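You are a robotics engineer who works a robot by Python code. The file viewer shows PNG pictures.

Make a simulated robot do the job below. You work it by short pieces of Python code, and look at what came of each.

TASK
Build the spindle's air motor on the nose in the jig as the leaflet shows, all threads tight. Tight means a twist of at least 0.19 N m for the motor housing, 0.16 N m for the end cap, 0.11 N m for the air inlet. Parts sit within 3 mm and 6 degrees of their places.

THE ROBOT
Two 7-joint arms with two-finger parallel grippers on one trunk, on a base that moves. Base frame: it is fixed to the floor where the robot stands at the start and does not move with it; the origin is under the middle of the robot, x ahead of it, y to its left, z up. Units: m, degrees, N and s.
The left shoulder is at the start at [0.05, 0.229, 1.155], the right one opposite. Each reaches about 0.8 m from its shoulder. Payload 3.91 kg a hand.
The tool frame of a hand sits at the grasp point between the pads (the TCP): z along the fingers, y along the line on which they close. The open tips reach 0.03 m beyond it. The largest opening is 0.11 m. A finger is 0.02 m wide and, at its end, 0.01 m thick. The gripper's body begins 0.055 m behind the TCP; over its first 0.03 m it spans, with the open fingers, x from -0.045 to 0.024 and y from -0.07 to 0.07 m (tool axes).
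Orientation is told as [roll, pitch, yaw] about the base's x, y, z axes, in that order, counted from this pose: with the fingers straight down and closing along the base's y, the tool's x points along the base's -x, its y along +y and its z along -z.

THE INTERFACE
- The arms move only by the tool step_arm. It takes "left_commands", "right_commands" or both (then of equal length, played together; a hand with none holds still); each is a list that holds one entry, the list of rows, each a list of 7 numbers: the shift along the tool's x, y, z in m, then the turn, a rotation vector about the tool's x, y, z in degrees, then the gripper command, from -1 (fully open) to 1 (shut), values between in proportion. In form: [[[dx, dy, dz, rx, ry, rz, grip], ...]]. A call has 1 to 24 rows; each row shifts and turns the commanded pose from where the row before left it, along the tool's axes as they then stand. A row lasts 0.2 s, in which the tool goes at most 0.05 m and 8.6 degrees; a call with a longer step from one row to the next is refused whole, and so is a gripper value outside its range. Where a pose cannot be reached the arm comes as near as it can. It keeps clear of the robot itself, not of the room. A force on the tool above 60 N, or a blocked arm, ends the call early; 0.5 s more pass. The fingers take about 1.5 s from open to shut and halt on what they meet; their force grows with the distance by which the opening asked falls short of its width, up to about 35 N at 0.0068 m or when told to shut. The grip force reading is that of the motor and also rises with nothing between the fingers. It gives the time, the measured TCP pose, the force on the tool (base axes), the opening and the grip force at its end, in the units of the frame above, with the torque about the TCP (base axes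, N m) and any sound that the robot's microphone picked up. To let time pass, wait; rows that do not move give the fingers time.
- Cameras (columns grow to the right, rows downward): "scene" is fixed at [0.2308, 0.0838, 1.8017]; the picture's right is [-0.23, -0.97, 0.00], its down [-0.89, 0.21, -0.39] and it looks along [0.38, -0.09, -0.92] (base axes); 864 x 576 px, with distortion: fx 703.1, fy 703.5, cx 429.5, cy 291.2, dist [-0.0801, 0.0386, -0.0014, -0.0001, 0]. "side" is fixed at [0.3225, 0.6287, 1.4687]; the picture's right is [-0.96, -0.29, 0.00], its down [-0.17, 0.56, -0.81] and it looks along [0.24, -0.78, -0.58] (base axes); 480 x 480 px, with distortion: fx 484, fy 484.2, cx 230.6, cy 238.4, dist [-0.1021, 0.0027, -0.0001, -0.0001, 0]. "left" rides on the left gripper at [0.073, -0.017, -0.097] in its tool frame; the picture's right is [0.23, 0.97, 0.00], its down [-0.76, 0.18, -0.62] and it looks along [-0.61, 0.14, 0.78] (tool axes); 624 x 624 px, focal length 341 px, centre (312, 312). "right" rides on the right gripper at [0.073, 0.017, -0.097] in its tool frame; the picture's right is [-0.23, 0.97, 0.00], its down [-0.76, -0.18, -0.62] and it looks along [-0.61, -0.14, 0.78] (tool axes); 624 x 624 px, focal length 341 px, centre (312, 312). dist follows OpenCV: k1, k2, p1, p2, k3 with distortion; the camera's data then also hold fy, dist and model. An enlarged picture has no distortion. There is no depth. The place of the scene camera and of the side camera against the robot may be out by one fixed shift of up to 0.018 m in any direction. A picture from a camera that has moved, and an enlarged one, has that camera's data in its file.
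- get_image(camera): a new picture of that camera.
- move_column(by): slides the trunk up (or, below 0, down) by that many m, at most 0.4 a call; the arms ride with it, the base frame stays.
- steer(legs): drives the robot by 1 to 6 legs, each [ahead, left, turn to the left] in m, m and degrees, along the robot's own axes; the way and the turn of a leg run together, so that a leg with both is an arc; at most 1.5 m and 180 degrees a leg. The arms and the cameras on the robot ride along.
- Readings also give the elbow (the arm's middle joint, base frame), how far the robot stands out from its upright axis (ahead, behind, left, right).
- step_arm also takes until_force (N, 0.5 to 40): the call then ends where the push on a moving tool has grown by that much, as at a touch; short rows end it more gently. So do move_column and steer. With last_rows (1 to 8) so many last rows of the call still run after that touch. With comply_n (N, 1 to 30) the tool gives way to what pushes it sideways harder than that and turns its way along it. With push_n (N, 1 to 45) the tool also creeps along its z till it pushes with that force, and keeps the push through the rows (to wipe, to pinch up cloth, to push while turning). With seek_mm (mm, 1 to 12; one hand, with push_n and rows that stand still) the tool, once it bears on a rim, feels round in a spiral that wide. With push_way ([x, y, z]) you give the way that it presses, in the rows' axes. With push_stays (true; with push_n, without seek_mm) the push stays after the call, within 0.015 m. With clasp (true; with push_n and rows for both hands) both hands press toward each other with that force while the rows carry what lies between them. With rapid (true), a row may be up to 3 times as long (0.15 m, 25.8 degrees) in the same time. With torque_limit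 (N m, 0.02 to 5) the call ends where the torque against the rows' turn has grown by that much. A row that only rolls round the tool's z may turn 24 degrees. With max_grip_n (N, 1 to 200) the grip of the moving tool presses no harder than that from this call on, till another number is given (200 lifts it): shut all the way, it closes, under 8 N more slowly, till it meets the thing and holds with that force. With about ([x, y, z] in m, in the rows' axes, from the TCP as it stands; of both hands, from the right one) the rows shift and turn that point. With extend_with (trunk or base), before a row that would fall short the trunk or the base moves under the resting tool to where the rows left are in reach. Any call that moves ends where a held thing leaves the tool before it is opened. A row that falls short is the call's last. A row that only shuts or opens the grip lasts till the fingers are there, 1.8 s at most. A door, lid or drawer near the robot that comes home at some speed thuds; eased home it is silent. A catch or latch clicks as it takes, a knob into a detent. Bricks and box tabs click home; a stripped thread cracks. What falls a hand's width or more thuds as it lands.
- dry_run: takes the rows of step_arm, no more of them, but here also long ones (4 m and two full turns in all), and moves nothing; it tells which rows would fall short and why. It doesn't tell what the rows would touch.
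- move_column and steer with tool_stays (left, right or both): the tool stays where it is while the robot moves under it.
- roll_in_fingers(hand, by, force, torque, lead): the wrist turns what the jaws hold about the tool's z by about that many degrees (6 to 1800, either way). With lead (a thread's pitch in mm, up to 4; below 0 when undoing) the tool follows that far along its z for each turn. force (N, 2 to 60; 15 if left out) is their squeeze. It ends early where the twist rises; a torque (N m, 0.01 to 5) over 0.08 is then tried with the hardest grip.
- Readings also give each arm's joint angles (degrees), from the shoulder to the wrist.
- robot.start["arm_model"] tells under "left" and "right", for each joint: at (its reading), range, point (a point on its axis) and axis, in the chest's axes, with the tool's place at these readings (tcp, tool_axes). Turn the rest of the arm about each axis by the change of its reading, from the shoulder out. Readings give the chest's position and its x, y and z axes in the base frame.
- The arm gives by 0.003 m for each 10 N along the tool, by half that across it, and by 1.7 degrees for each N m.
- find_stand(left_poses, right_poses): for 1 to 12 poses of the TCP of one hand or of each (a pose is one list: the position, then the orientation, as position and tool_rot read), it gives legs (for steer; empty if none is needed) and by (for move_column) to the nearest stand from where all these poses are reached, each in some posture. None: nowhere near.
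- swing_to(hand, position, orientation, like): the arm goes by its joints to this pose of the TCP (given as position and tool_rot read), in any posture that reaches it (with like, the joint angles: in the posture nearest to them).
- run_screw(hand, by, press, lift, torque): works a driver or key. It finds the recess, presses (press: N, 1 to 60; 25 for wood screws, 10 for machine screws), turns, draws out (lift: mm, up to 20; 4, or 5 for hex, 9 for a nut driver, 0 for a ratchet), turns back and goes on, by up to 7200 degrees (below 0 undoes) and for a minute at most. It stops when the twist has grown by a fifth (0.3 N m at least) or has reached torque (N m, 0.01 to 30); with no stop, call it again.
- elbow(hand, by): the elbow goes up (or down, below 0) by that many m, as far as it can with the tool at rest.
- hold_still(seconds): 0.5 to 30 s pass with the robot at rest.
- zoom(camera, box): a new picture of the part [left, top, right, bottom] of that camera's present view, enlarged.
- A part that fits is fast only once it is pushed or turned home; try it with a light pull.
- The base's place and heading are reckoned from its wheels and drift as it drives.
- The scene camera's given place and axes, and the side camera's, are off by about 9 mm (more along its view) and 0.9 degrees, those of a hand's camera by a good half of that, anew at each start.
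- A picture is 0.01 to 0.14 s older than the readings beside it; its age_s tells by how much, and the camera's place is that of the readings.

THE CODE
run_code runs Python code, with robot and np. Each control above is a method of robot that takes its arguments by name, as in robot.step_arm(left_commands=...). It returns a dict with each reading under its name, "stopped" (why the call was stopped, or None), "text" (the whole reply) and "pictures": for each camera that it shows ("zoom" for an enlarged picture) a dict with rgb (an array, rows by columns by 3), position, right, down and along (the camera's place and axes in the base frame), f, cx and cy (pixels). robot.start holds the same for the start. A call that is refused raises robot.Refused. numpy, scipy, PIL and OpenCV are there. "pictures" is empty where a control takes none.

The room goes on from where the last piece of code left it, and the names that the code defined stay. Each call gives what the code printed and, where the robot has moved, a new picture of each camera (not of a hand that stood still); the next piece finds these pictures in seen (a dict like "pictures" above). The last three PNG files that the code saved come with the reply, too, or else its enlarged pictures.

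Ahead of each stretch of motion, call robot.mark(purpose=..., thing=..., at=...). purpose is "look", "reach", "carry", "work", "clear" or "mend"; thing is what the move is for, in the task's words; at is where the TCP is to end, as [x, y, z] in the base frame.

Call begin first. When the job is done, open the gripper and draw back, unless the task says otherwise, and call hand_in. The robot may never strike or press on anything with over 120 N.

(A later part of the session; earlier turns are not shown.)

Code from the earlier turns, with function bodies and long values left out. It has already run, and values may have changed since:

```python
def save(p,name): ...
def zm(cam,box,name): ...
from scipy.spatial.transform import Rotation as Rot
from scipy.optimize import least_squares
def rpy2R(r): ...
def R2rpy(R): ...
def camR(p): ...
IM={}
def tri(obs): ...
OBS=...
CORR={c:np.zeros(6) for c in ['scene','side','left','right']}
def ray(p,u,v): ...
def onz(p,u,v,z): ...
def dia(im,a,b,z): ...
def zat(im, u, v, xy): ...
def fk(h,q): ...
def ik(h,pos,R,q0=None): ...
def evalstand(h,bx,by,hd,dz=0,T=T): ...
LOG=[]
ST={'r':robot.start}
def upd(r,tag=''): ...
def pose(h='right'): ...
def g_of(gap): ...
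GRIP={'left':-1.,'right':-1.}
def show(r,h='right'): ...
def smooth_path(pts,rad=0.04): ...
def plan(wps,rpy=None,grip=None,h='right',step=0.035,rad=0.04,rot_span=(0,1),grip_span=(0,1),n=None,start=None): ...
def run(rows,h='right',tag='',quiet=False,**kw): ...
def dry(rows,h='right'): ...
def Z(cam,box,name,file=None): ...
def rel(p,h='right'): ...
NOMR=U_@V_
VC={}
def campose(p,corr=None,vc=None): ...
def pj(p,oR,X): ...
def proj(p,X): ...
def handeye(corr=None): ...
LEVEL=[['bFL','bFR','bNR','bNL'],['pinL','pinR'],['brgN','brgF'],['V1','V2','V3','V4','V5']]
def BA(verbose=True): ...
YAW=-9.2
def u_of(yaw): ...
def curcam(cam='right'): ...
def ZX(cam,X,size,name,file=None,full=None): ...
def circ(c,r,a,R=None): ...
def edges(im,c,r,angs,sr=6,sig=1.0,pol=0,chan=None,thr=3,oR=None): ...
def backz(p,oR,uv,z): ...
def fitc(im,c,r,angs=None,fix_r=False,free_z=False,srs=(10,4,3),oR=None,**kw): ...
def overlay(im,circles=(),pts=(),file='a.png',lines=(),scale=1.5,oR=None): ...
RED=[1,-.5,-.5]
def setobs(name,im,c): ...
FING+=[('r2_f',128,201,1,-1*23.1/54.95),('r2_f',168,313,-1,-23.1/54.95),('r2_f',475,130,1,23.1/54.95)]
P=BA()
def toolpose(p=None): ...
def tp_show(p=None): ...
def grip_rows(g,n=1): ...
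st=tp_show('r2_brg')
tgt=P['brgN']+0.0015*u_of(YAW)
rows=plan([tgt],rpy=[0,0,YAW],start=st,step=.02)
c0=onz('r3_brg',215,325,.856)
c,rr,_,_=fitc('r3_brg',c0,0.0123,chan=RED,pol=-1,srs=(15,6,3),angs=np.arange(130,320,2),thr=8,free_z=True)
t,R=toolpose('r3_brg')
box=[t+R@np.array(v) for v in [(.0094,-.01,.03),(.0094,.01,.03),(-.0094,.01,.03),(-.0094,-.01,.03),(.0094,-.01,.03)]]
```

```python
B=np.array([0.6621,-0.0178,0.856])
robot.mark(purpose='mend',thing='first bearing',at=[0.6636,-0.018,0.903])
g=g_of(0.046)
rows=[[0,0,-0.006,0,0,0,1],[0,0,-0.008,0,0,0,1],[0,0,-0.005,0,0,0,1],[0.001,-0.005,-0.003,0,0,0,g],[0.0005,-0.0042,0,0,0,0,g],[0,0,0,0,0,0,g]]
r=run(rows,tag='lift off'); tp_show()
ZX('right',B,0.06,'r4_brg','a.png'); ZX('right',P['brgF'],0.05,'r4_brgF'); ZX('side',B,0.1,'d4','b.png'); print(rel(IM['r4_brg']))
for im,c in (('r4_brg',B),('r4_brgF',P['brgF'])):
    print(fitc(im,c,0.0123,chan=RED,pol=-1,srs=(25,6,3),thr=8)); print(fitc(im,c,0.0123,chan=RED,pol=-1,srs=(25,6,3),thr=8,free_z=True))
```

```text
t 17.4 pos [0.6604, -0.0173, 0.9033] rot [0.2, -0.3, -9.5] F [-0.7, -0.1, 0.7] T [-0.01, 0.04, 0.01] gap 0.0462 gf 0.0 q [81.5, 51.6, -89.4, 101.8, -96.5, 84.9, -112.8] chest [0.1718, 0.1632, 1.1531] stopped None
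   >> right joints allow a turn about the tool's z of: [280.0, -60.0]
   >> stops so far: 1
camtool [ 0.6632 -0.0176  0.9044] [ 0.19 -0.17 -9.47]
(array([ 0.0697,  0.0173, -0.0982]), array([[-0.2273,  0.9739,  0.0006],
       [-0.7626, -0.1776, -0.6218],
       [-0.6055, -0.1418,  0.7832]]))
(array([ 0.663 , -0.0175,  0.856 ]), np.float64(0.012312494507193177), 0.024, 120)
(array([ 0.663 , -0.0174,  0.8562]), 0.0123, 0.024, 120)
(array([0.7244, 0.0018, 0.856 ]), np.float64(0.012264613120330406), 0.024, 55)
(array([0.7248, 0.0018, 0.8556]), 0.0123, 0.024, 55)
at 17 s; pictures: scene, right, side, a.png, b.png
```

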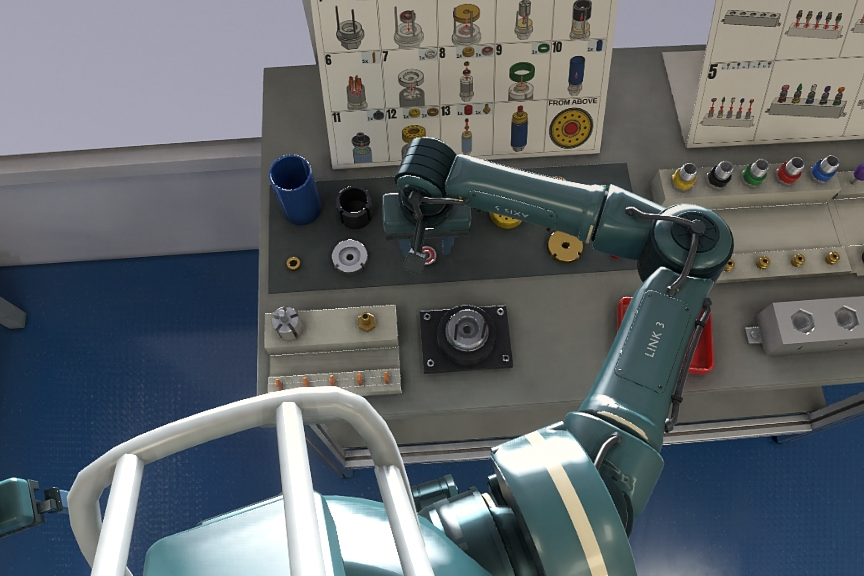

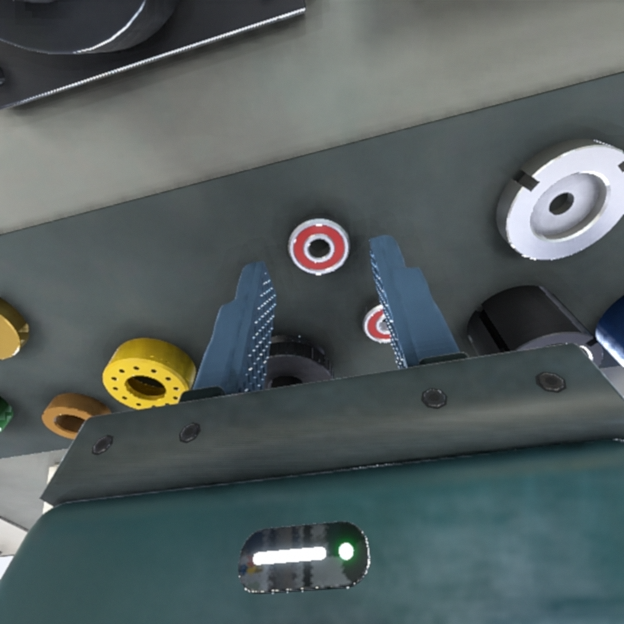

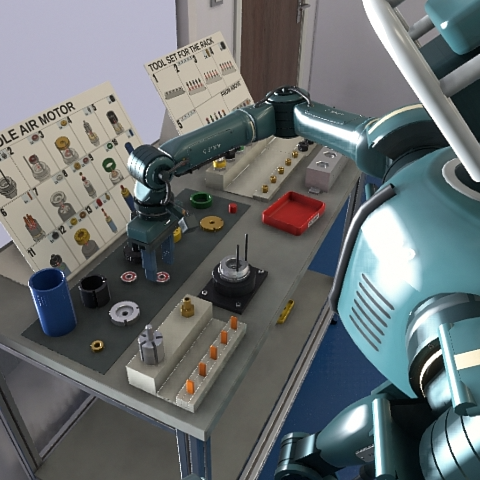

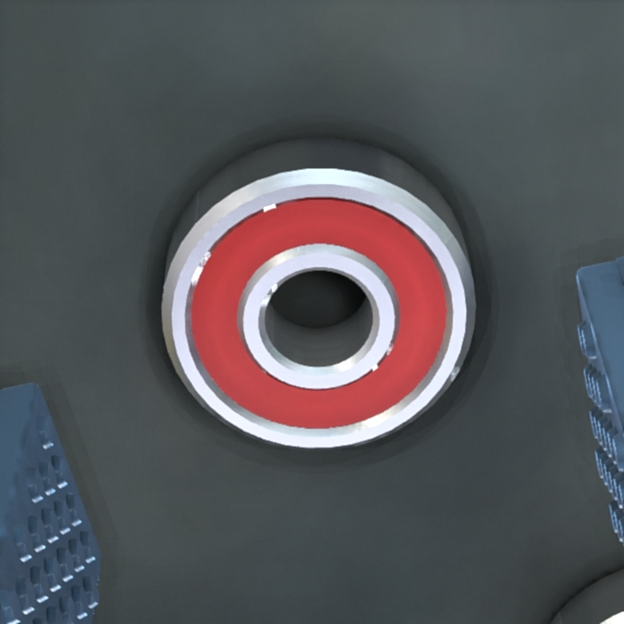

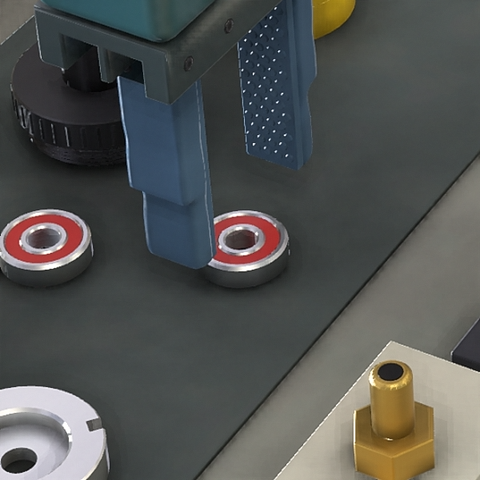

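```python
setobs('brgF','r4_brgF',fitc('r4_brgF',P['brgF'],0.0123,chan=RED,pol=-1,srs=(25,6,3),thr=8)[0])
c4=fitc('r4_brg',B,0.0123,chan=RED,pol=-1,srs=(25,6,3),thr=8)[0]
print(fitc('d4',c4,0.0123,chan=RED,pol=-1,srs=(8,4,3),thr=8)); print(fitc('d4',P['brgF'],0.0123,chan=RED,pol=-1,srs=(8,4,3),thr=8))
t,R=toolpose('r4_brg')
for o in ([('d4',298,168),('r4_brg',36,383)],[('d4',247,152),('r4_brg',101,555)],[('d4',216,253),('r4_brg',577,268)]):
    X,e=tri(o); print(X,e,R.T@(X-t))
L=[[t+R@np.array(v) for v in [(.0094,s*.0231,0),(.0094,s*.0231,.03),(-.0094,s*.0231,.03),(-.0094,s*.0231,0)]] for s in(1,-1)]
overlay('d4',[(c4,.0123),(P['brgF'],.0123)],lines=L,file='a.png',scale=2)
ZX('right',t+R@[0,0,.03],.075,'r4_f'); overlay('r4_f',[],lines=L,file='b.png',scale=1.5)
ZX('scene',t+R@[0,0,.03],.1,'s4'); overlay('s4',[(c4,.0123)],lines=L,file='c.png',scale=1.2)
```

```text
(array([ 0.6619, -0.0175,  0.856 ]), np.float64(0.012157054088423677), 0.064, 93)
(array([0.7229, 0.002 , 0.856 ]), np.float64(0.01217299333178437), 0.07, 120)
[ 0.651  -0.0402  0.8714] [np.float64(0.3), np.float64(0.3)] [ 0.0084 -0.0244  0.0328]
[ 0.6705 -0.0433  0.8709] [np.float64(0.3), np.float64(0.3)] [-0.0113 -0.0243  0.0334]
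[0.6588 0.0073 0.8716] [np.float64(0.3), np.float64(0.3)] [0.0086 0.0237 0.0328]
at 17 s; pictures: a.png, b.png, c.png
```

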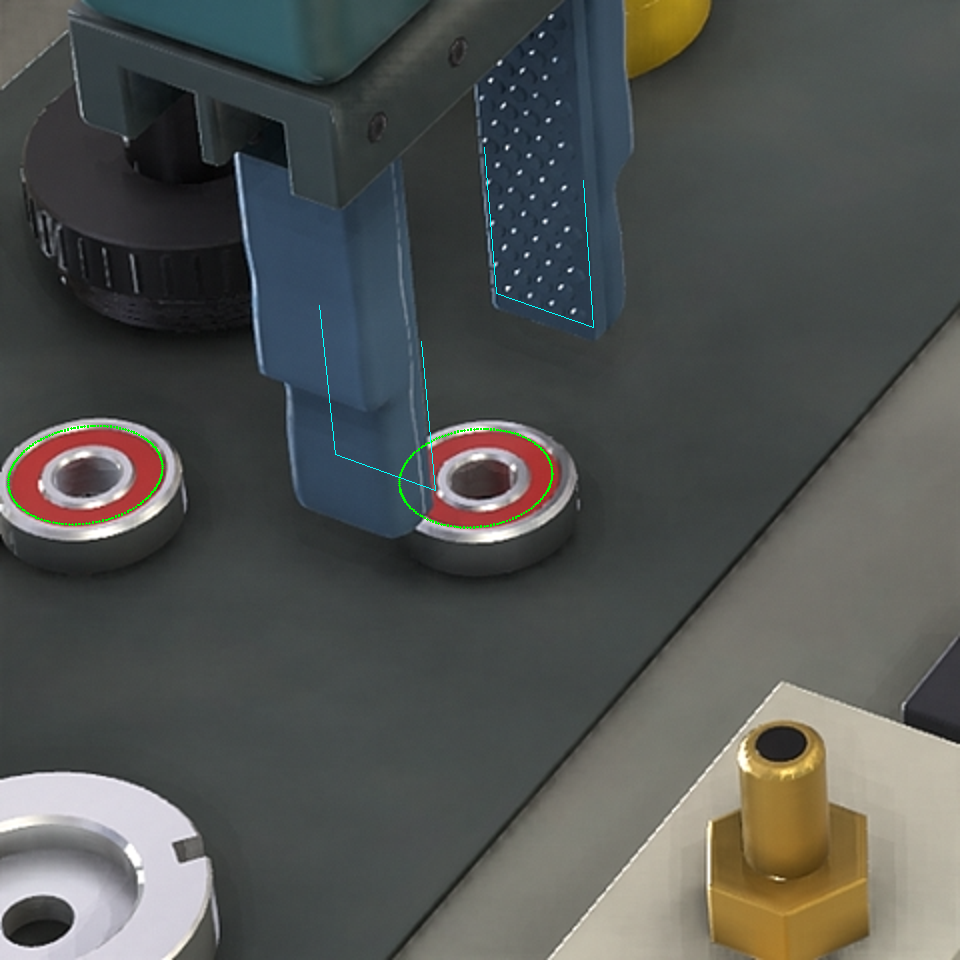

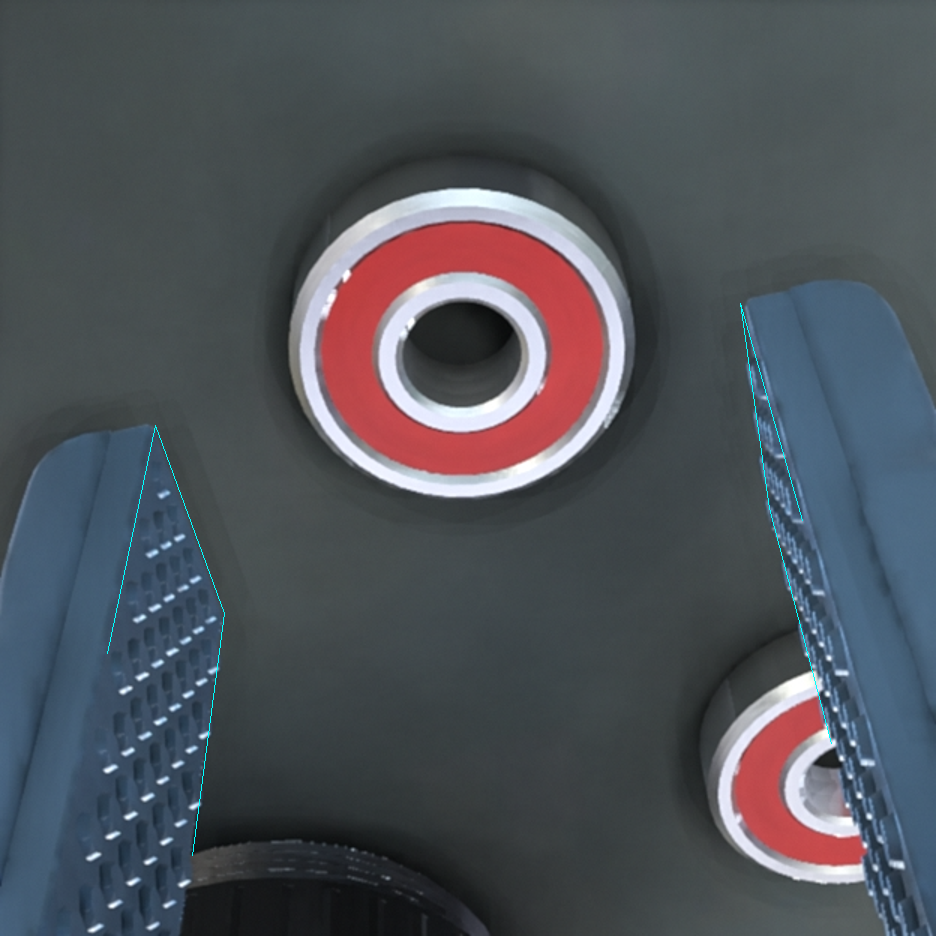

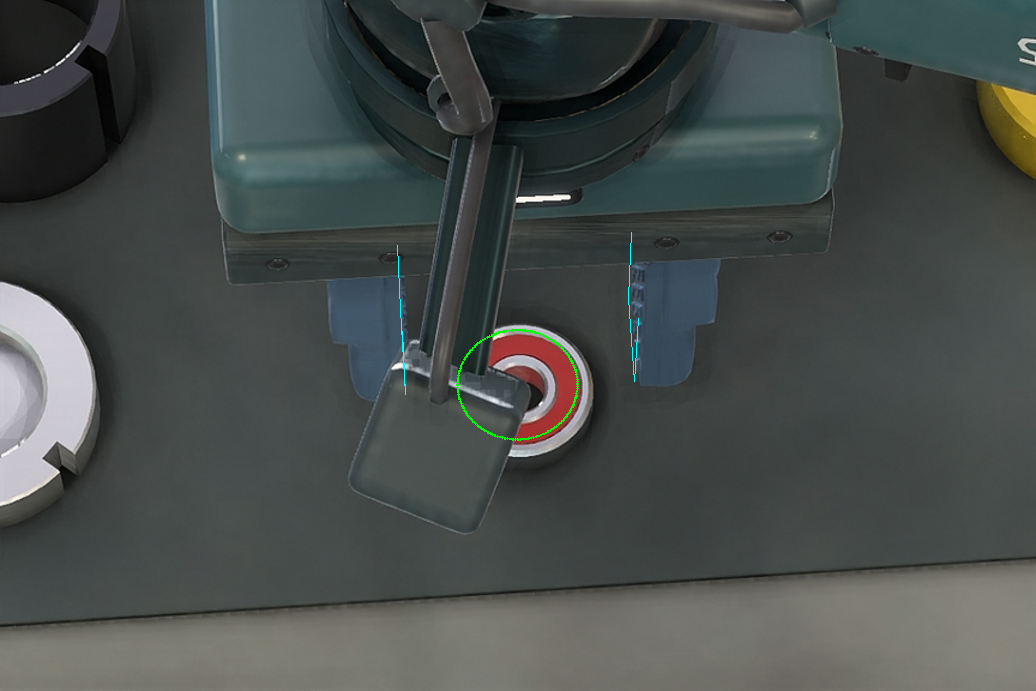

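```python
NOMt=np.array([0.0720,0.0173,-0.0971])
def vprior(p):
    st=p['st']; R=rpy2R(st['right_tool_rot']); t=np.array(st['right_position']); campose(p)
    return np.r_[(t+R@NOMt-p['position'])/2, Rot.from_matrix(R@NOMR@p['_R'].T).as_rotvec()/2]
def regview(p):
    if p['cam']=='right' and 'st' in p and ('right',p['view']) not in VC: VC[('right',p['view'])]=vprior(p)
FING=[('r1_f1',350,120,1,-1,.1099),('r1_f1',449,312,-1,-1,.1099),('r1_f2',155,138,1,1,.1099),('r1_f2',151,372,-1,1,.1099),
      ('r2_f',128,201,1,-1,.0462),('r2_f',168,313,-1,-1,.0462),('r2_f',475,130,1,1,.0462),
      ('r4_brg',36,383,1,-1,.0462),('r4_brg',101,555,-1,-1,.0462),('r4_brg',577,268,1,1,.0462)]
FINGX=[('d4','r4_brg',298,168,1,-1,.0462),('d4','r4_brg',247,152,-1,-1,.0462),('d4','r4_brg',216,253,1,1,.0462)]
OBS['brgN2']=[]; setobs('brgN2','r4_brg',c4); setobs('brgN2','d4',fitc('d4',c4,0.0123,chan=RED,pol=-1,srs=(8,4,3),thr=8)[0])
LEVEL[2]=['brgN','brgF','brgN2']
FG=np.array([.0098,.0005])
def BA(verbose=True):
    global FG
    names=[n for n in OBS if len(OBS[n])>1]; cams=list(CORR)
    ims=sorted({im for n in names for im,_,_ in OBS[n]}|{f[0] for f in FING}|{f[0] for f in FINGX}|{f[1] for f in FINGX})
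    vp={}
    for im in ims:
        p=IM[im]
        if p['cam'] in('left','right'): vp[(p['cam'],p['view'])]=vprior(p) if p['view']>0 else np.zeros(6)
    views=sorted(vp)
    x0=np.r_[np.concatenate([CORR[c] for c in cams]),np.concatenate([VC.get(v,np.zeros(6)) for v in views]),np.concatenate([tri(OBS[n])[0] for n in names]),FG]
    k=24+6*len(views)
    def un(x): return {c:x[6*i:6*i+6] for i,c in enumerate(cams)},{v:x[24+6*i:30+6*i] for i,v in enumerate(views)},{n:x[k+3*i:k+3+3*i] for i,n in enumerate(names)},x[-2:]
    byim={im:[(n,u,v) for n in names for i,u,v in OBS[n] if i==im] for im in ims}
    def res(x):
        C,V,P,fg=un(x); r=[]; cp={im:campose(IM[im],C,V) for im in ims}
        for im,L in byim.items():
            if L: r.append(((pj(IM[im],cp[im],np.array([P[n] for n,_,_ in L]))-np.array([l[1:] for l in L]))/1.2).ravel())
        for c in cams:
            s=1.5 if c in('scene','side') else .8
            r+=[C[c][:3]/(0.007*s),C[c][3:]/np.radians(0.6*s)]
        for v in views:
            sg=np.array([.004,.004,.001]+list(np.radians([.1,.1,.4]))) if v[1]==0 else np.array([.0005]*3+list(np.radians([.07]*3)))
            r.append((V[v]-vp[v])/sg)
        for g in LEVEL:
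            z=np.array([P[n][2] for n in g]); r.append((z-z.mean())/0.0002)
        he=handeye(C)
        for im,u,v,sx,sy,gap in FING: r.append((pj(IM[im],he,[sx*fg[0],sy*(gap/2+fg[1]),.03])[0]-[u,v])/3)
        for im,hv,u,v,sx,sy,gap in FINGX:
            o,R=cp[hv]; X=o+R@he[1].T@(np.array([sx*fg[0],sy*(gap/2+fg[1]),.03])-he[0]); r.append((pj(IM[im],cp[im],X)[0]-[u,v])/1.5)
        r.append([(fg[0]-.0098)/.0005,(fg[1]-.0005)/.001])
        return np.concatenate(r)
    s=least_squares(res,x0,x_scale=0.001,loss='soft_l1',f_scale=2,max_nfev=30)
    C,V,P,FG=un(s.x); print('cost',s.cost,len(s.fun),'finger',FG)
    CORR.update(C); VC.update(V)
    for c in C: print(c,C[c][:3]*1000,np.degrees(C[c][3:]))
    print('handeye',handeye()[0])
    if verbose:
        for v in V:
            if v[1]>0: print(v,(V[v][:3]*1000).round(2),np.degrees(V[v][3:]).round(2),'| prior',(vp[v][:3]*1000).round(2),np.degrees(vp[v][3:]).round(2))
        for n in P: print(n,P[n],np.round(max(np.linalg.norm(proj(im,P[n])[0]-[u,v]) for im,u,v in OBS[n]),1))
    return P
P=BA(); tp_show('r4_brg')
```

```text
cost 42.8307842053505 322 finger [0.0096 0.0008]
scene [  3.365  -13.2365   6.4986] [-1.7348  0.0021 -0.331 ]
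side [-6.7967 -0.3154  8.476 ] [-0.047   0.2531 -0.7223]
left [-0.5049 -2.6595  1.4798] [-0.744   0.0589  0.2494]
right [ -4.6868  -1.7345 -10.4209] [-0.0767  0.1647  0.0645]
handeye [ 0.0807  0.0145 -0.1042]
('right', 3) [ 0.43  0.38 -0.08] [ 0.   -0.01 -0.01] | prior [ 0.26  0.04 -0.48] [-0.01  0.   -0.02]
('right', 4) [-0.62 -0.11 -0.01] [-0.    0.02 -0.05] | prior [-0.3  -0.11  0.21] [-0.   -0.01 -0.08]
('right', 6) [-1.   -0.13 -0.48] [-0.02 -0.07 -0.03] | prior [-1.11  0.2  -0.56] [-0.01 -0.06 -0.01]
bFL [0.5647 0.0036 0.863 ] 1.3
bFR [ 0.5484 -0.0993  0.863 ] 1.4
bNR [ 0.4812 -0.0887  0.863 ] 1.5
bNL [0.4975 0.0142 0.863 ] 1.4
pinL [ 0.5108 -0.0224  0.9658] 0.8
pinR [ 0.505  -0.0579  0.9657] 0.8
brgN [ 0.6624 -0.0087  0.8589] 1.5
brgF [0.7205 0.0019 0.8589] 1.4
inlet [0.564  0.0878 0.9215] 0.8
rotor [0.581  0.1916 0.9539] 0.7
spacer [0.6915 0.1756 0.8591] 0.2
red [ 0.6018 -0.2938  0.8674] 1.9
fplate [ 0.6284 -0.2217  0.8606] 1.3
V1 [0.509  0.2204 0.8931] 1.1
V2 [0.5033 0.1846 0.8931] 1.2
V3 [0.4979 0.1489 0.8931] 0.6
V4 [0.4923 0.1133 0.8931] 1.3
V5 [0.4864 0.0776 0.8931] 1.3
ecap [ 0.7351 -0.0693  0.8932] 1.7
yel [ 0.7028 -0.1528  0.8695] 0.6
felt [ 0.7208 -0.2362  0.8635] 0.6
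green [ 0.6817 -0.3026  0.8684] 2.3
hous [0.7826 0.1484 0.9539] 0.5
cyl [0.7543 0.0705 0.889 ] 1.4
rplate [0.6825 0.0928 0.8614] 2.2
matFR [ 0.7478 -0.3625  0.8497] 1.8
brgN2 [ 0.6596 -0.0171  0.8589] 0.7
camtool [ 0.6615 -0.0179  0.9039] [ 0.18 -0.25 -9.5 ]
at 17 s; pictures: none, as the robot has not moved
```

```python
def Z(cam,box,name,file=None):
    p=robot.zoom(camera=cam,box=[float(b) for b in box])['pictures']['zoom']
    p=dict(p); p['cam']=cam; p['st']={k:v for k,v in ST['r'].items() if k not in('pictures','text','arm_model')}; p['view']=len(LOG); IM[name]=p; regview(p)
    if file: save(p,file)
    return p
def curcam(cam='right'):
    p=dict(robot.get_image(camera=cam)['pictures'][cam]); p['cam']=cam; p['view']=len(LOG)
    p['st']={k:v for k,v in ST['r'].items() if k not in('pictures','text','arm_model')}; regview(p); return p
def intool(im,X):
    t,R=toolpose(im); return (R.T@(np.array(X)-t)*1000).round(2)
B=P['brgN2'].copy()
print([fitc(im,c,0.0123,chan=RED,pol=-1,srs=(10,4,3),thr=8)[1] for im,c in (('r2_brg',P['brgN']),('r4_brg',B),('r2_brgF',P['brgF']))])
RB=fitc('r4_brg',B,0.0123,chan=RED,pol=-1,srs=(10,4,3),thr=8)[1]
tgt=B+0.001*u_of(YAW); tgt[2]=0.883
robot.mark(purpose='reach',thing='first bearing',at=tgt.tolist())
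r=run(plan([tgt],rpy=[0,0,YAW],start=toolpose('r4_brg'),step=.015)+grip_rows(GRIP['right'],1),tag='down brgN'); tp_show()
ZX('right',B,0.06,'r5_brg','a.png')
c,_,e,n=fitc('r5_brg',B,RB,chan=RED,pol=-1,srs=(25,6,3),thr=8,free_z=True); print(c,e,n,intool('r5_brg',c))
```

```text
[np.float64(0.012181123984862968), np.float64(0.012205526782172231), np.float64(0.012197528996036325)]
t 18.4 pos [0.6618, -0.0174, 0.8837] rot [0.1, -0.1, -9.0] F [0.5, -1.2, -0.7] T [-0.01, -0.02, 0.0] gap 0.0462 gf 0.1 q [79.4, 51.1, -90.3, 101.0, -98.3, 82.7, -113.4] chest [0.1718, 0.1632, 1.1531] stopped None
   >> right joints allow a turn about the tool's z of: [290.0, -60.0]
   >> stops so far: 1
camtool [ 0.6618 -0.0178  0.883 ] [ 0.15 -0.12 -8.99]
[ 0.6602 -0.0174  0.8591] 0.025 119 [ 1.72  0.11 23.92]
at 18 s; pictures: scene, right, side, a.png
```

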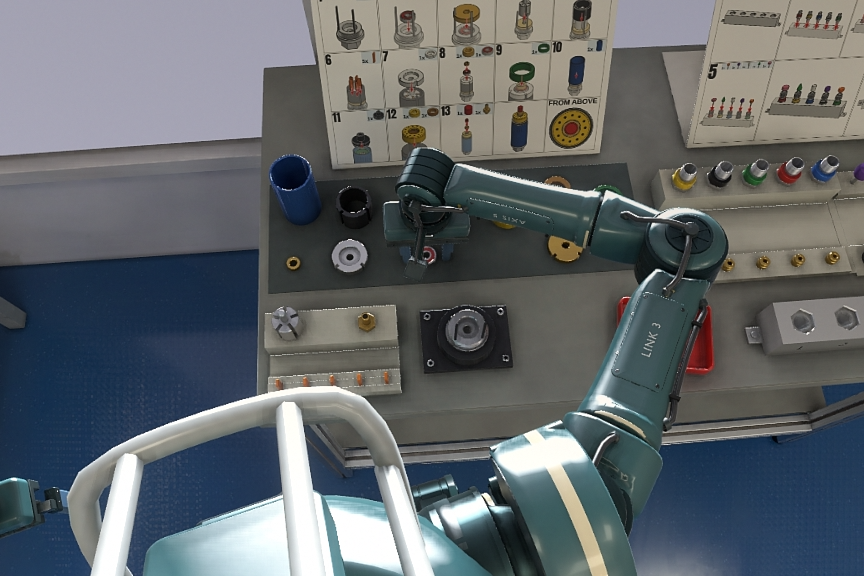

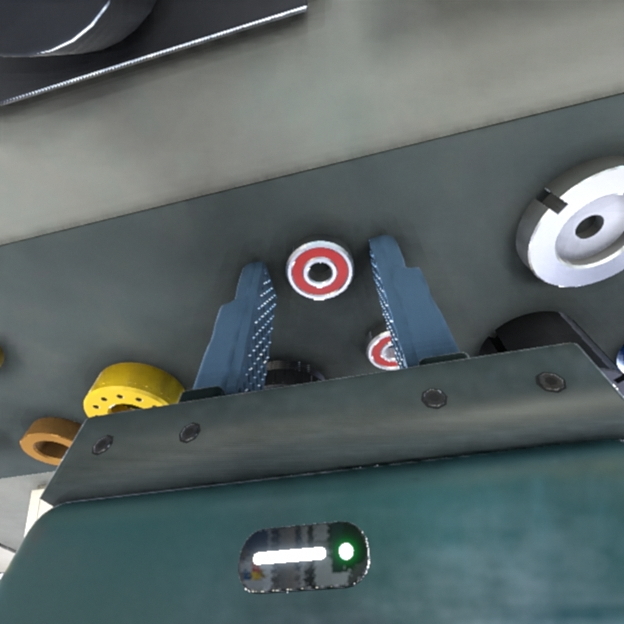

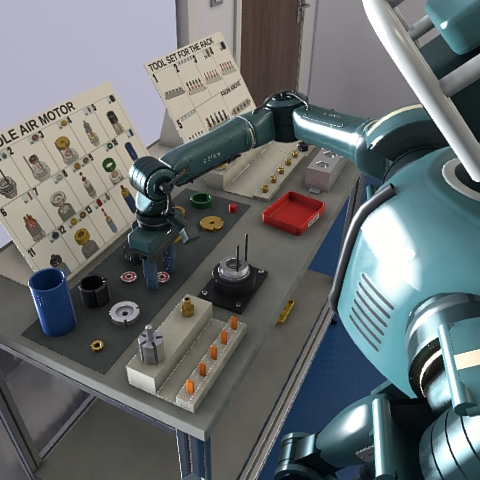

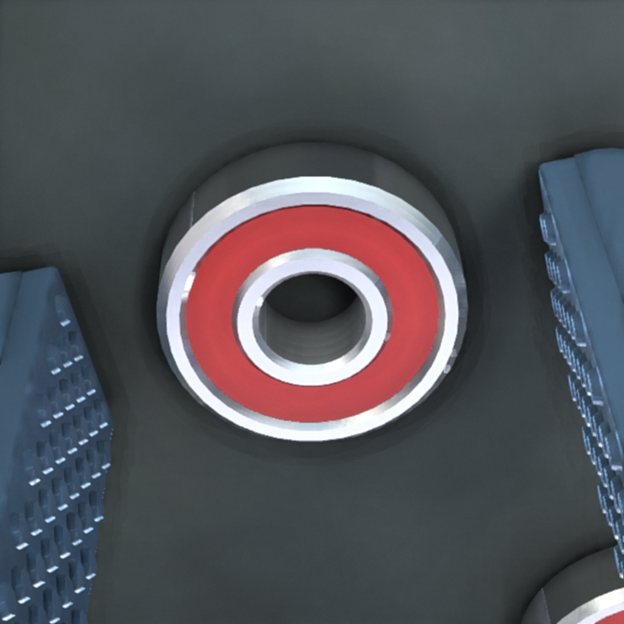

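```python
r=run(grip_rows(1),tag='close brgN',max_grip_n=15); tp_show()
ZX('right',B,0.06,'r6_brg','a.png')
c,_,e,n=fitc('r6_brg',B,RB,chan=RED,pol=-1,srs=(25,6,3),thr=8,free_z=True); print(c,e,n,intool('r6_brg',c))
```

```text
t 19.8 pos [0.6617, -0.0173, 0.8838] rot [0.1, -0.1, -9.0] F [-0.1, 0.1, -0.5] T [0.03, 0.04, 0.01] gap 0.0291 gf 12.6 q [79.4, 51.1, -90.3, 101.0, -98.3, 82.7, -113.3] chest [0.1718, 0.1632, 1.1531] stopped None
   >> right joints allow a turn about the tool's z of: [290.0, -60.0]
   >> stops so far: 1
camtool [ 0.6617 -0.0177  0.8831] [ 0.16 -0.13 -8.99]
[ 0.6603 -0.0174  0.8589] 0.026 119 [ 1.45  0.   24.23]
at 20 s; pictures: scene, right, side, a.png
```

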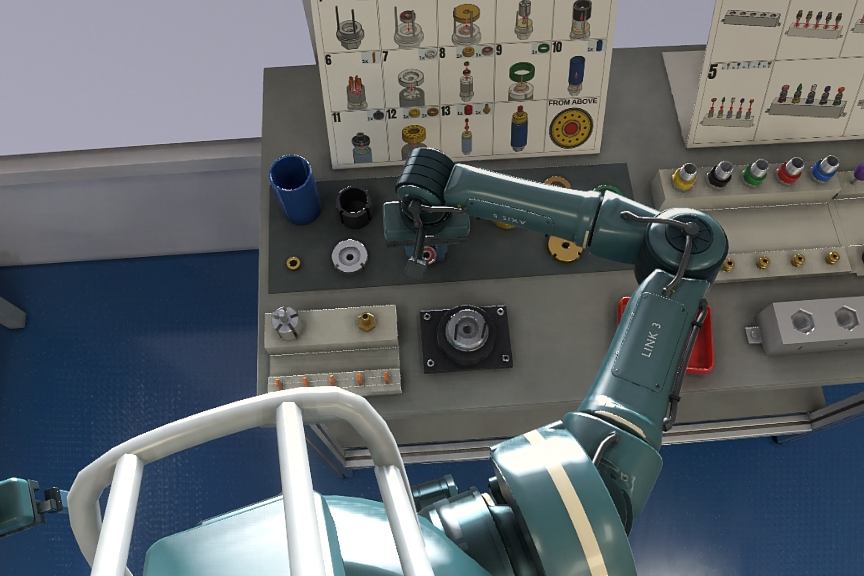

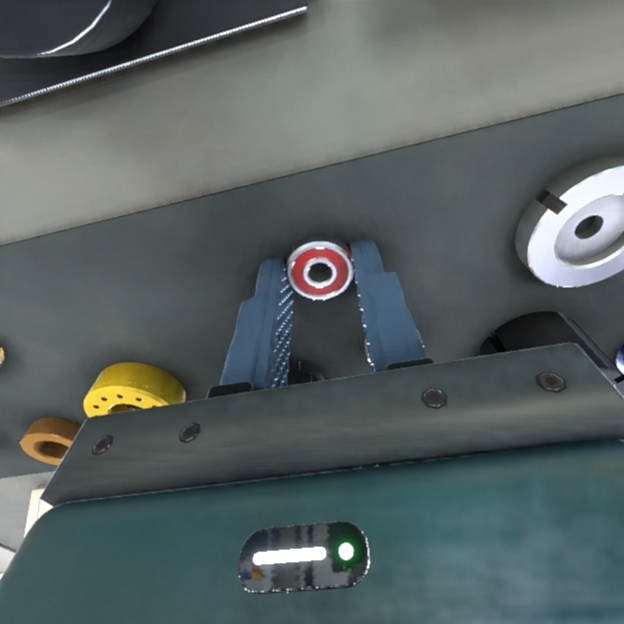

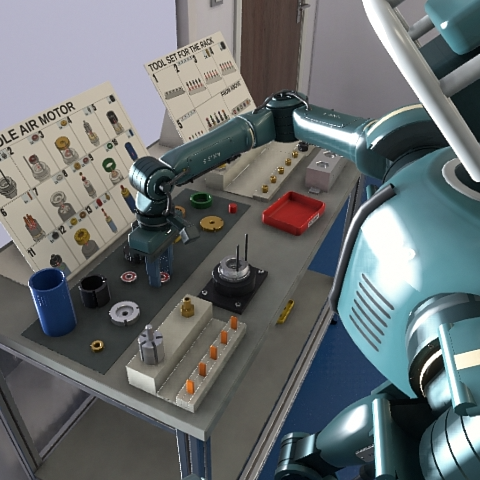

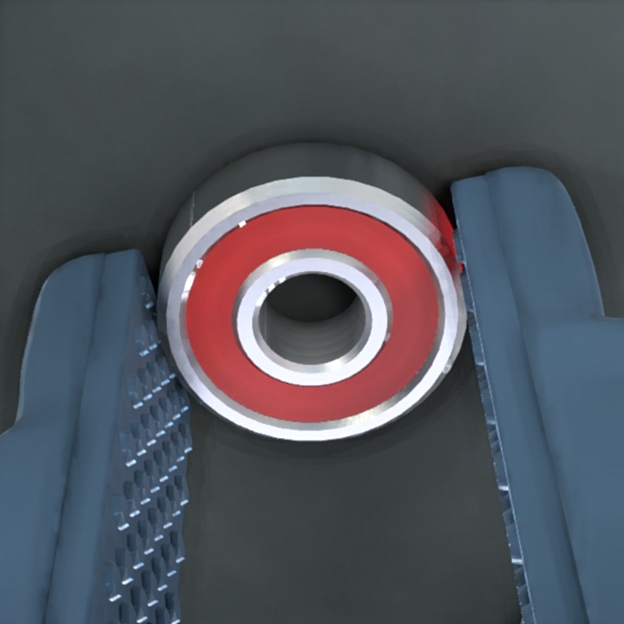

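```python
for n,o in {'pinLbase':[('s_jig',369,314),('d_jig',251,245),('r0_jig',477,314),('r1_jig',349,296)],'pinRbase':[('s_jig',541,302),('d_jig',297,186),('r0_jig',298,322),('r1_jig',174,287)],
  'pocket':[('s_jig',449,233),('d_jig',237,199),('r0_jig',376,371),('r1_jig',275,364)]}.items(): print(n,*tri(o))
N=tri([('s_jig',449,233),('d_jig',237,199),('r0_jig',376,371),('r1_jig',275,364)])[0]
HELD=np.array([1.5,0.05,24.1])/1000
def tcp_for(X,held,yaw=None):
    return np.array(X)-rpy2R([0,0,YAW if yaw is None else yaw])@held
N[2]=0.908
tgt=tcp_for(N+[0,0,0.009+0.02],HELD); print(tgt)
p0=toolpose('r6_brg')
robot.mark(purpose='carry',thing='first bearing into the nose',at=tcp_for(N+[0,0,.006],HELD).tolist())
r=run(plan([p0[0]+[0,0,.075],tgt+[.03,-.005,.012],tgt],rpy=[0,0,YAW],start=p0,step=.025,rad=.05),tag='hover brgN'); tp_show()
ZX('right',N,0.08,'r7_nose','a.png'); ZX('right',N+[0,0,-.03],0.16,'r7_jig','b.png'); ZX('side',N+[0,0,.015],0.1,'d7','c.png')
```

```text
pinLbase [ 0.5105 -0.0222  0.9078] [np.float64(0.7), np.float64(0.6), np.float64(0.5), np.float64(0.4)]
pinRbase [ 0.5047 -0.0578  0.9075] [np.float64(0.5), np.float64(0.2), np.float64(0.2), np.float64(0.3)]
pocket [ 0.5223 -0.0426  0.9081] [np.float64(0.7), np.float64(0.6), np.float64(0.8), np.float64(0.5)]
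[ 0.5238 -0.0429  0.9611]
t 22.4 pos [0.5232, -0.0442, 0.9606] rot [-0.2, 0.0, -9.5] F [0.1, 0.4, 0.2] T [0.0, 0.0, -0.01] gap 0.0291 gf 13.2 q [84.2, 69.3, -84.9, 134.5, -91.7, 91.4, -98.2] chest [0.172, 0.1624, 1.1559] stopped None
   >> right joints allow a turn about the tool's z of: [270.0, -70.0]
   >> stops so far: 1
camtool [ 0.5227 -0.0438  0.9609] [-0.23  0.05 -9.5 ]
at 22 s; pictures: scene, right, side, a.png, b.png, c.png
```

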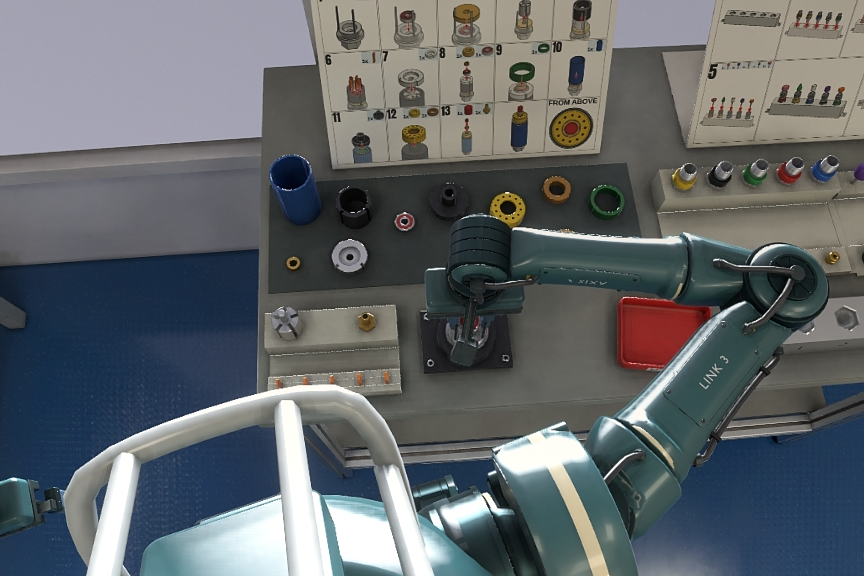

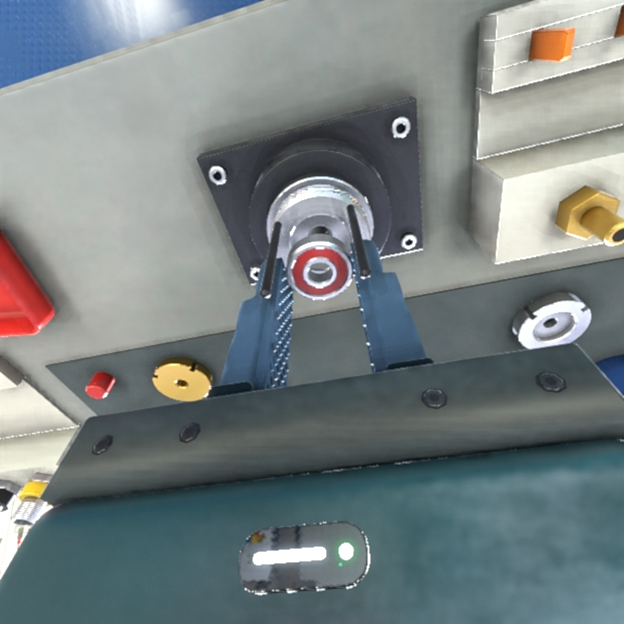

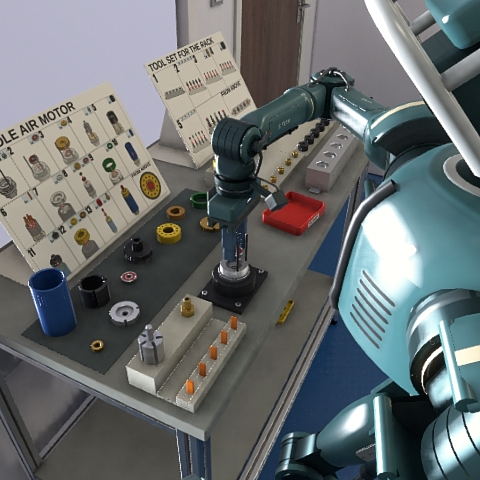

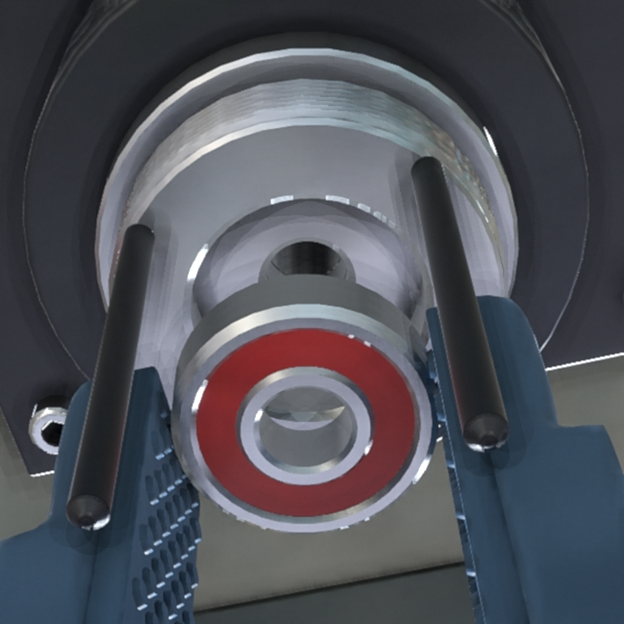

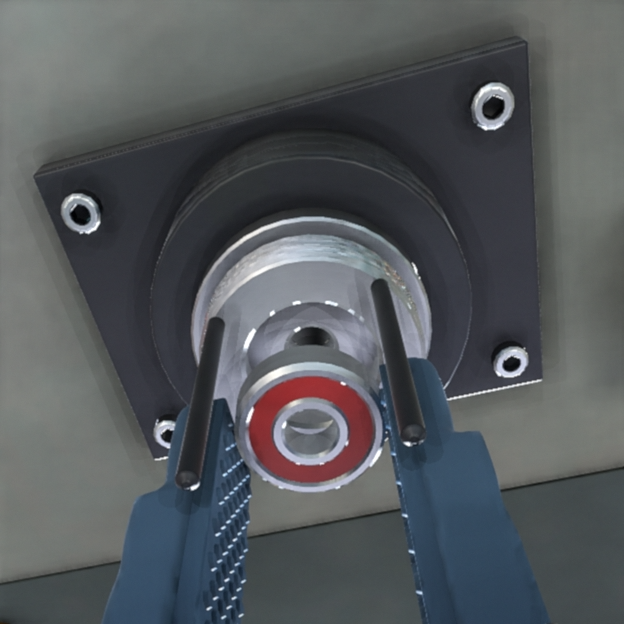

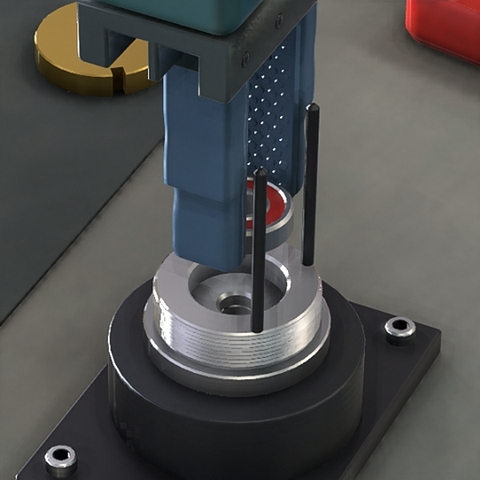

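```python
def bolt_fit(im,X,srs=(14,5,3),r0=0.0049):
    c,rr,e,n=fitc(im,X,r0,pol=-1,srs=srs,thr=12,angs=np.arange(0,360,5)); return c,rr,e,n
full=curcam()
for b in ['bNL','bNR','bFL']:
    ZX('right',P[b],0.03,'r7_'+b,full=full); print(b,bolt_fit('r7_'+b,P[b]),P[b])
ZX('right',P['inlet'],0.05,'r7_inlet','b.png',full=full); ZX('right',P['fplate'],0.09,'r7_fpl','c.png',full=full)
for im,bs in {'s_jig':['bNL','bNR','bFL','bFR'],'d_jig':['bNL','bNR','bFL'],'r1_jig':['bNL','bNR','bFL','bFR'],'r0_jig':['bNR','bFR','bFL']}.items():
    for b in bs: print(im,b,bolt_fit(im,P[b],srs=(5,3,3)))
c,rr,_,_=bolt_fit('r7_bNL',P['bNL']); overlay('r7_bNL',[(c,rr)],[c],file='a.png',scale=1)
```

```text
bNL (array([0.4975, 0.0134, 0.863 ]), np.float64(0.004932418770655302), 0.035, 66) [0.4975 0.0142 0.863 ]
bNR (array([ 0.4813, -0.0895,  0.863 ]), np.float64(0.004942636732172438), 0.035, 69) [ 0.4812 -0.0887  0.863 ]
bFL (array([0.5649, 0.0027, 0.863 ]), np.float64(0.004926915529656611), 0.042, 65) [0.5647 0.0036 0.863 ]
s_jig bNL (array([0.4971, 0.0143, 0.863 ]), np.float64(0.004905182371161501), 0.039, 59)
s_jig bNR (array([ 0.4807, -0.0886,  0.863 ]), np.float64(0.004905108176302414), 0.027, 58)
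s_jig bFL (array([0.5643, 0.0036, 0.863 ]), np.float64(0.004887620811166673), 0.052, 58)
s_jig bFR (array([ 0.548 , -0.0993,  0.863 ]), np.float64(0.00489566484478895), 0.046, 63)
d_jig bNL (array([0.4972, 0.0145, 0.863 ]), np.float64(0.0049573676522691335), 0.051, 72)
d_jig bNR (array([ 0.4808, -0.0886,  0.863 ]), np.float64(0.004944574813249151), 0.052, 66)
d_jig bFL (array([0.5645, 0.004 , 0.863 ]), np.float64(0.00489256591389837), 0.093, 72)
r1_jig bNL (array([0.4978, 0.0142, 0.863 ]), np.float64(0.004945134132740822), 0.071, 70)
r1_jig bNR (array([ 0.4815, -0.0886,  0.863 ]), np.float64(0.004942314657280394), 0.046, 69)
r1_jig bFL (array([0.5649, 0.0036, 0.863 ]), np.float64(0.004872007722287516), 0.065, 64)
r1_jig bFR (array([ 0.5489, -0.0992,  0.863 ]), np.float64(0.004878231097792816), 0.065, 67)
r0_jig bNR (array([ 0.4814, -0.0884,  0.863 ]), np.float64(0.004918489848049484), 0.061, 65)
r0_jig bFR (array([ 0.5488, -0.0993,  0.863 ]), np.float64(0.0049383872367789175), 0.096, 63)
r0_jig bFL (array([0.5654, 0.0035, 0.863 ]), np.float64(0.005044449286406813), 0.069, 48)
at 22 s; pictures: b.png, c.png, a.png
```

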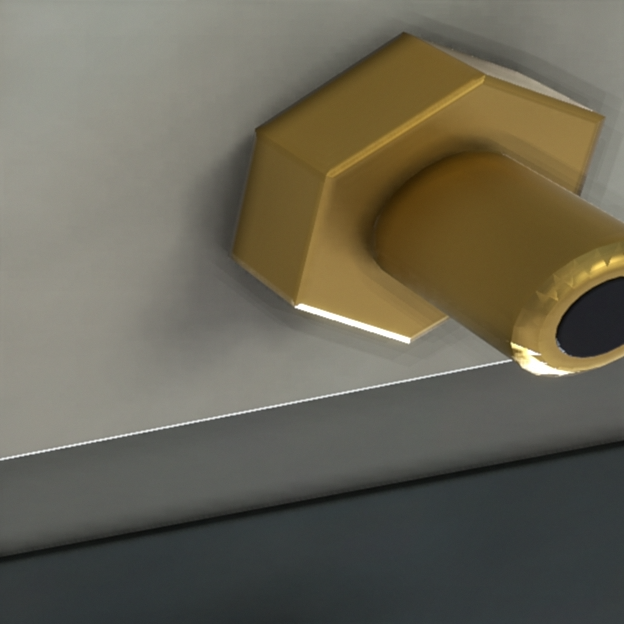

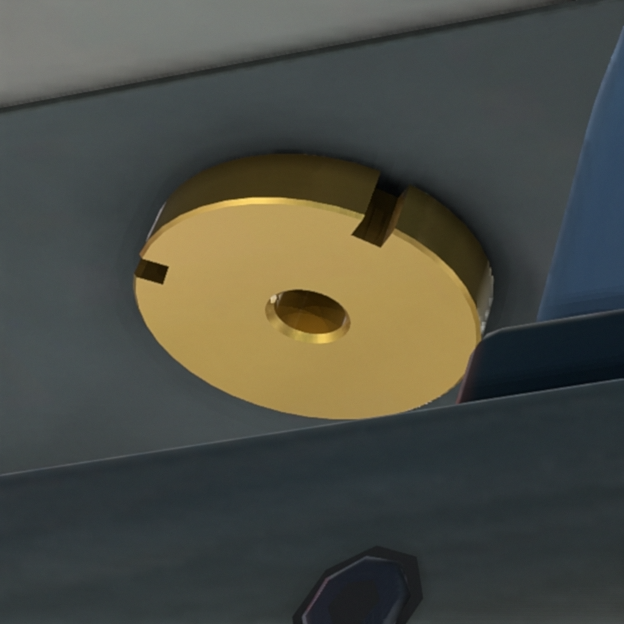

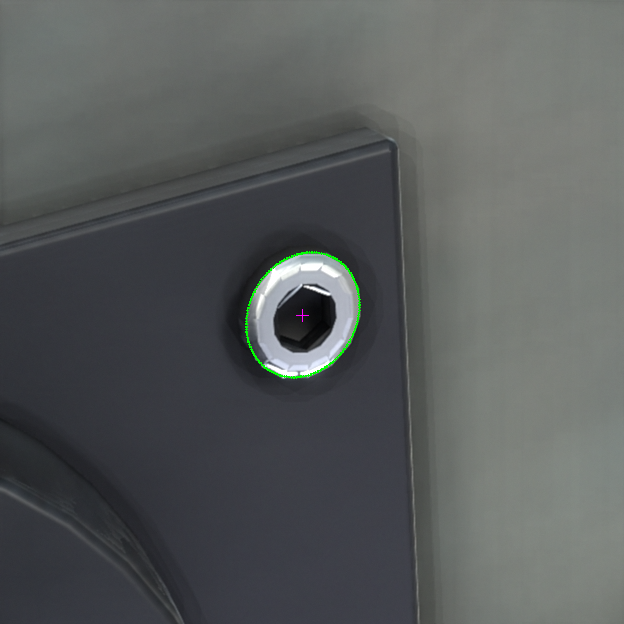

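```python
for b in ['bNL','bNR','bFL']: setobs(b,'r7_'+b,bolt_fit('r7_'+b,P[b])[0])
for im,bs in {'s_jig':['bNL','bNR','bFL','bFR'],'d_jig':['bNL','bNR','bFL'],'r1_jig':['bNL','bNR','bFL','bFR'],'r0_jig':['bNR','bFR'],'l0_b':['bNL','bFL'],'d7':['bNR','bFL']}.items():
    for b in bs: setobs(b,im,bolt_fit(im,P[b],srs=(5,3,3))[0])
OBS['bFL']=[o for o in OBS['bFL'] if o[0]!='r0_jig']
c,rr,e,n=bolt_fit('r2_bolt',P['bFR'],srs=(14,5,3)); print(c,rr,e,n); setobs('bFR','r2_bolt',c)
OBS['fplate'].append(('r7_fpl',308,316))
for n in ('pinL','pinR'): print(n,proj('r7_nose',P[n]),proj('d7',P[n]))
OBS['pinL'].append(('r7_jig',413,435)); OBS['pinR'].append(('r7_jig',188,481))
P=BA()
N=tri([('s_jig',449,233),('d_jig',237,199),('r0_jig',376,371),('r1_jig',275,364)])[0]; print(N, np.mean([P[b] for b in LEVEL[0]],0))
cs=lambda N:[(N,.016),(N,.0252),(N-[0,0,.0125],.0295),(N-[0,0,.009],.0055)]
overlay('r7_nose',cs(N),file='a.png'); overlay('s_jig',cs(N),file='b.png'); overlay('d_jig',cs(N),file='c.png',scale=2)
```

```text
[ 0.5487 -0.0989  0.863 ] 0.004930410979673609 0.029 70
pinL [[494.6917 431.7446]] [[260.741  171.0118]]
pinR [[ 96.9201 510.093 ]] [[313.1685 106.9351]]
cost 45.68411356790426 342 finger [0.0096 0.0008]
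scene [  3.0978 -12.7421   6.3317] [-1.7036  0.0301 -0.3799]
side [-5.8907  0.6104  9.5014] [ 0.0163  0.1902 -0.7309]
left [-0.7169 -2.9687  1.2985] [-0.7625  0.0754  0.2533]
right [ -4.6742  -1.584  -10.4296] [-0.0227  0.1631  0.0337]
handeye [ 0.0806  0.0145 -0.1043]
('right', 3) [ 0.35  0.3  -0.07] [-0.01 -0.03 -0.  ] | prior [ 0.26  0.04 -0.48] [-0.01  0.   -0.02]
('right', 4) [-0.61 -0.29  0.12] [-0.02  0.02 -0.03] | prior [-0.3  -0.11  0.21] [-0.   -0.01 -0.08]
('right', 6) [-0.96 -0.3  -0.48] [-0.03 -0.08 -0.03] | prior [-1.11  0.2  -0.56] [-0.01 -0.06 -0.01]
('right', 9) [ 0.45 -0.04 -0.52] [ 0.05 -0.03 -0.01] | prior [ 0.4  -0.46 -0.33] [ 0.02 -0.06  0.  ]
bFL [0.5647 0.0033 0.8627] 1.4
bFR [ 0.5485 -0.0996  0.8627] 1.8
bNR [ 0.4812 -0.089   0.8628] 1.7
bNL [0.4974 0.0139 0.8627] 1.6
pinL [ 0.5107 -0.0226  0.9655] 0.8
pinR [ 0.5051 -0.0582  0.9655] 0.9
brgN [ 0.6624 -0.0089  0.8588] 2.0
brgF [0.7205 0.0017 0.8588] 1.1
inlet [0.5639 0.0876 0.9214] 0.7
rotor [0.5807 0.1914 0.9539] 0.6
spacer [0.6913 0.1754 0.8591] 0.3
red [ 0.602  -0.2944  0.8671] 2.3
fplate [ 0.6287 -0.2221  0.8603] 1.3
V1 [0.5088 0.2201 0.893 ] 1.2
V2 [0.5031 0.1844 0.893 ] 1.3
V3 [0.4977 0.1487 0.893 ] 0.4
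V4 [0.4921 0.1131 0.8931] 1.3
V5 [0.4863 0.0774 0.893 ] 1.2
ecap [ 0.7353 -0.0696  0.893 ] 1.9
yel [ 0.703  -0.1531  0.8695] 0.6
felt [ 0.721  -0.2365  0.8635] 0.8
green [ 0.682  -0.303   0.8684] 2.7
hous [0.7824 0.1483 0.9539] 0.2
cyl [0.7542 0.0704 0.889 ] 1.6
rplate [0.6824 0.0926 0.8613] 2.2
matFR [ 0.7482 -0.3629  0.8496] 1.4
brgN2 [ 0.6596 -0.0173  0.8588] 0.6
[ 0.5224 -0.0429  0.9079] [ 0.523  -0.0428  0.8627]
at 22 s; pictures: a.png, b.png, c.png
```

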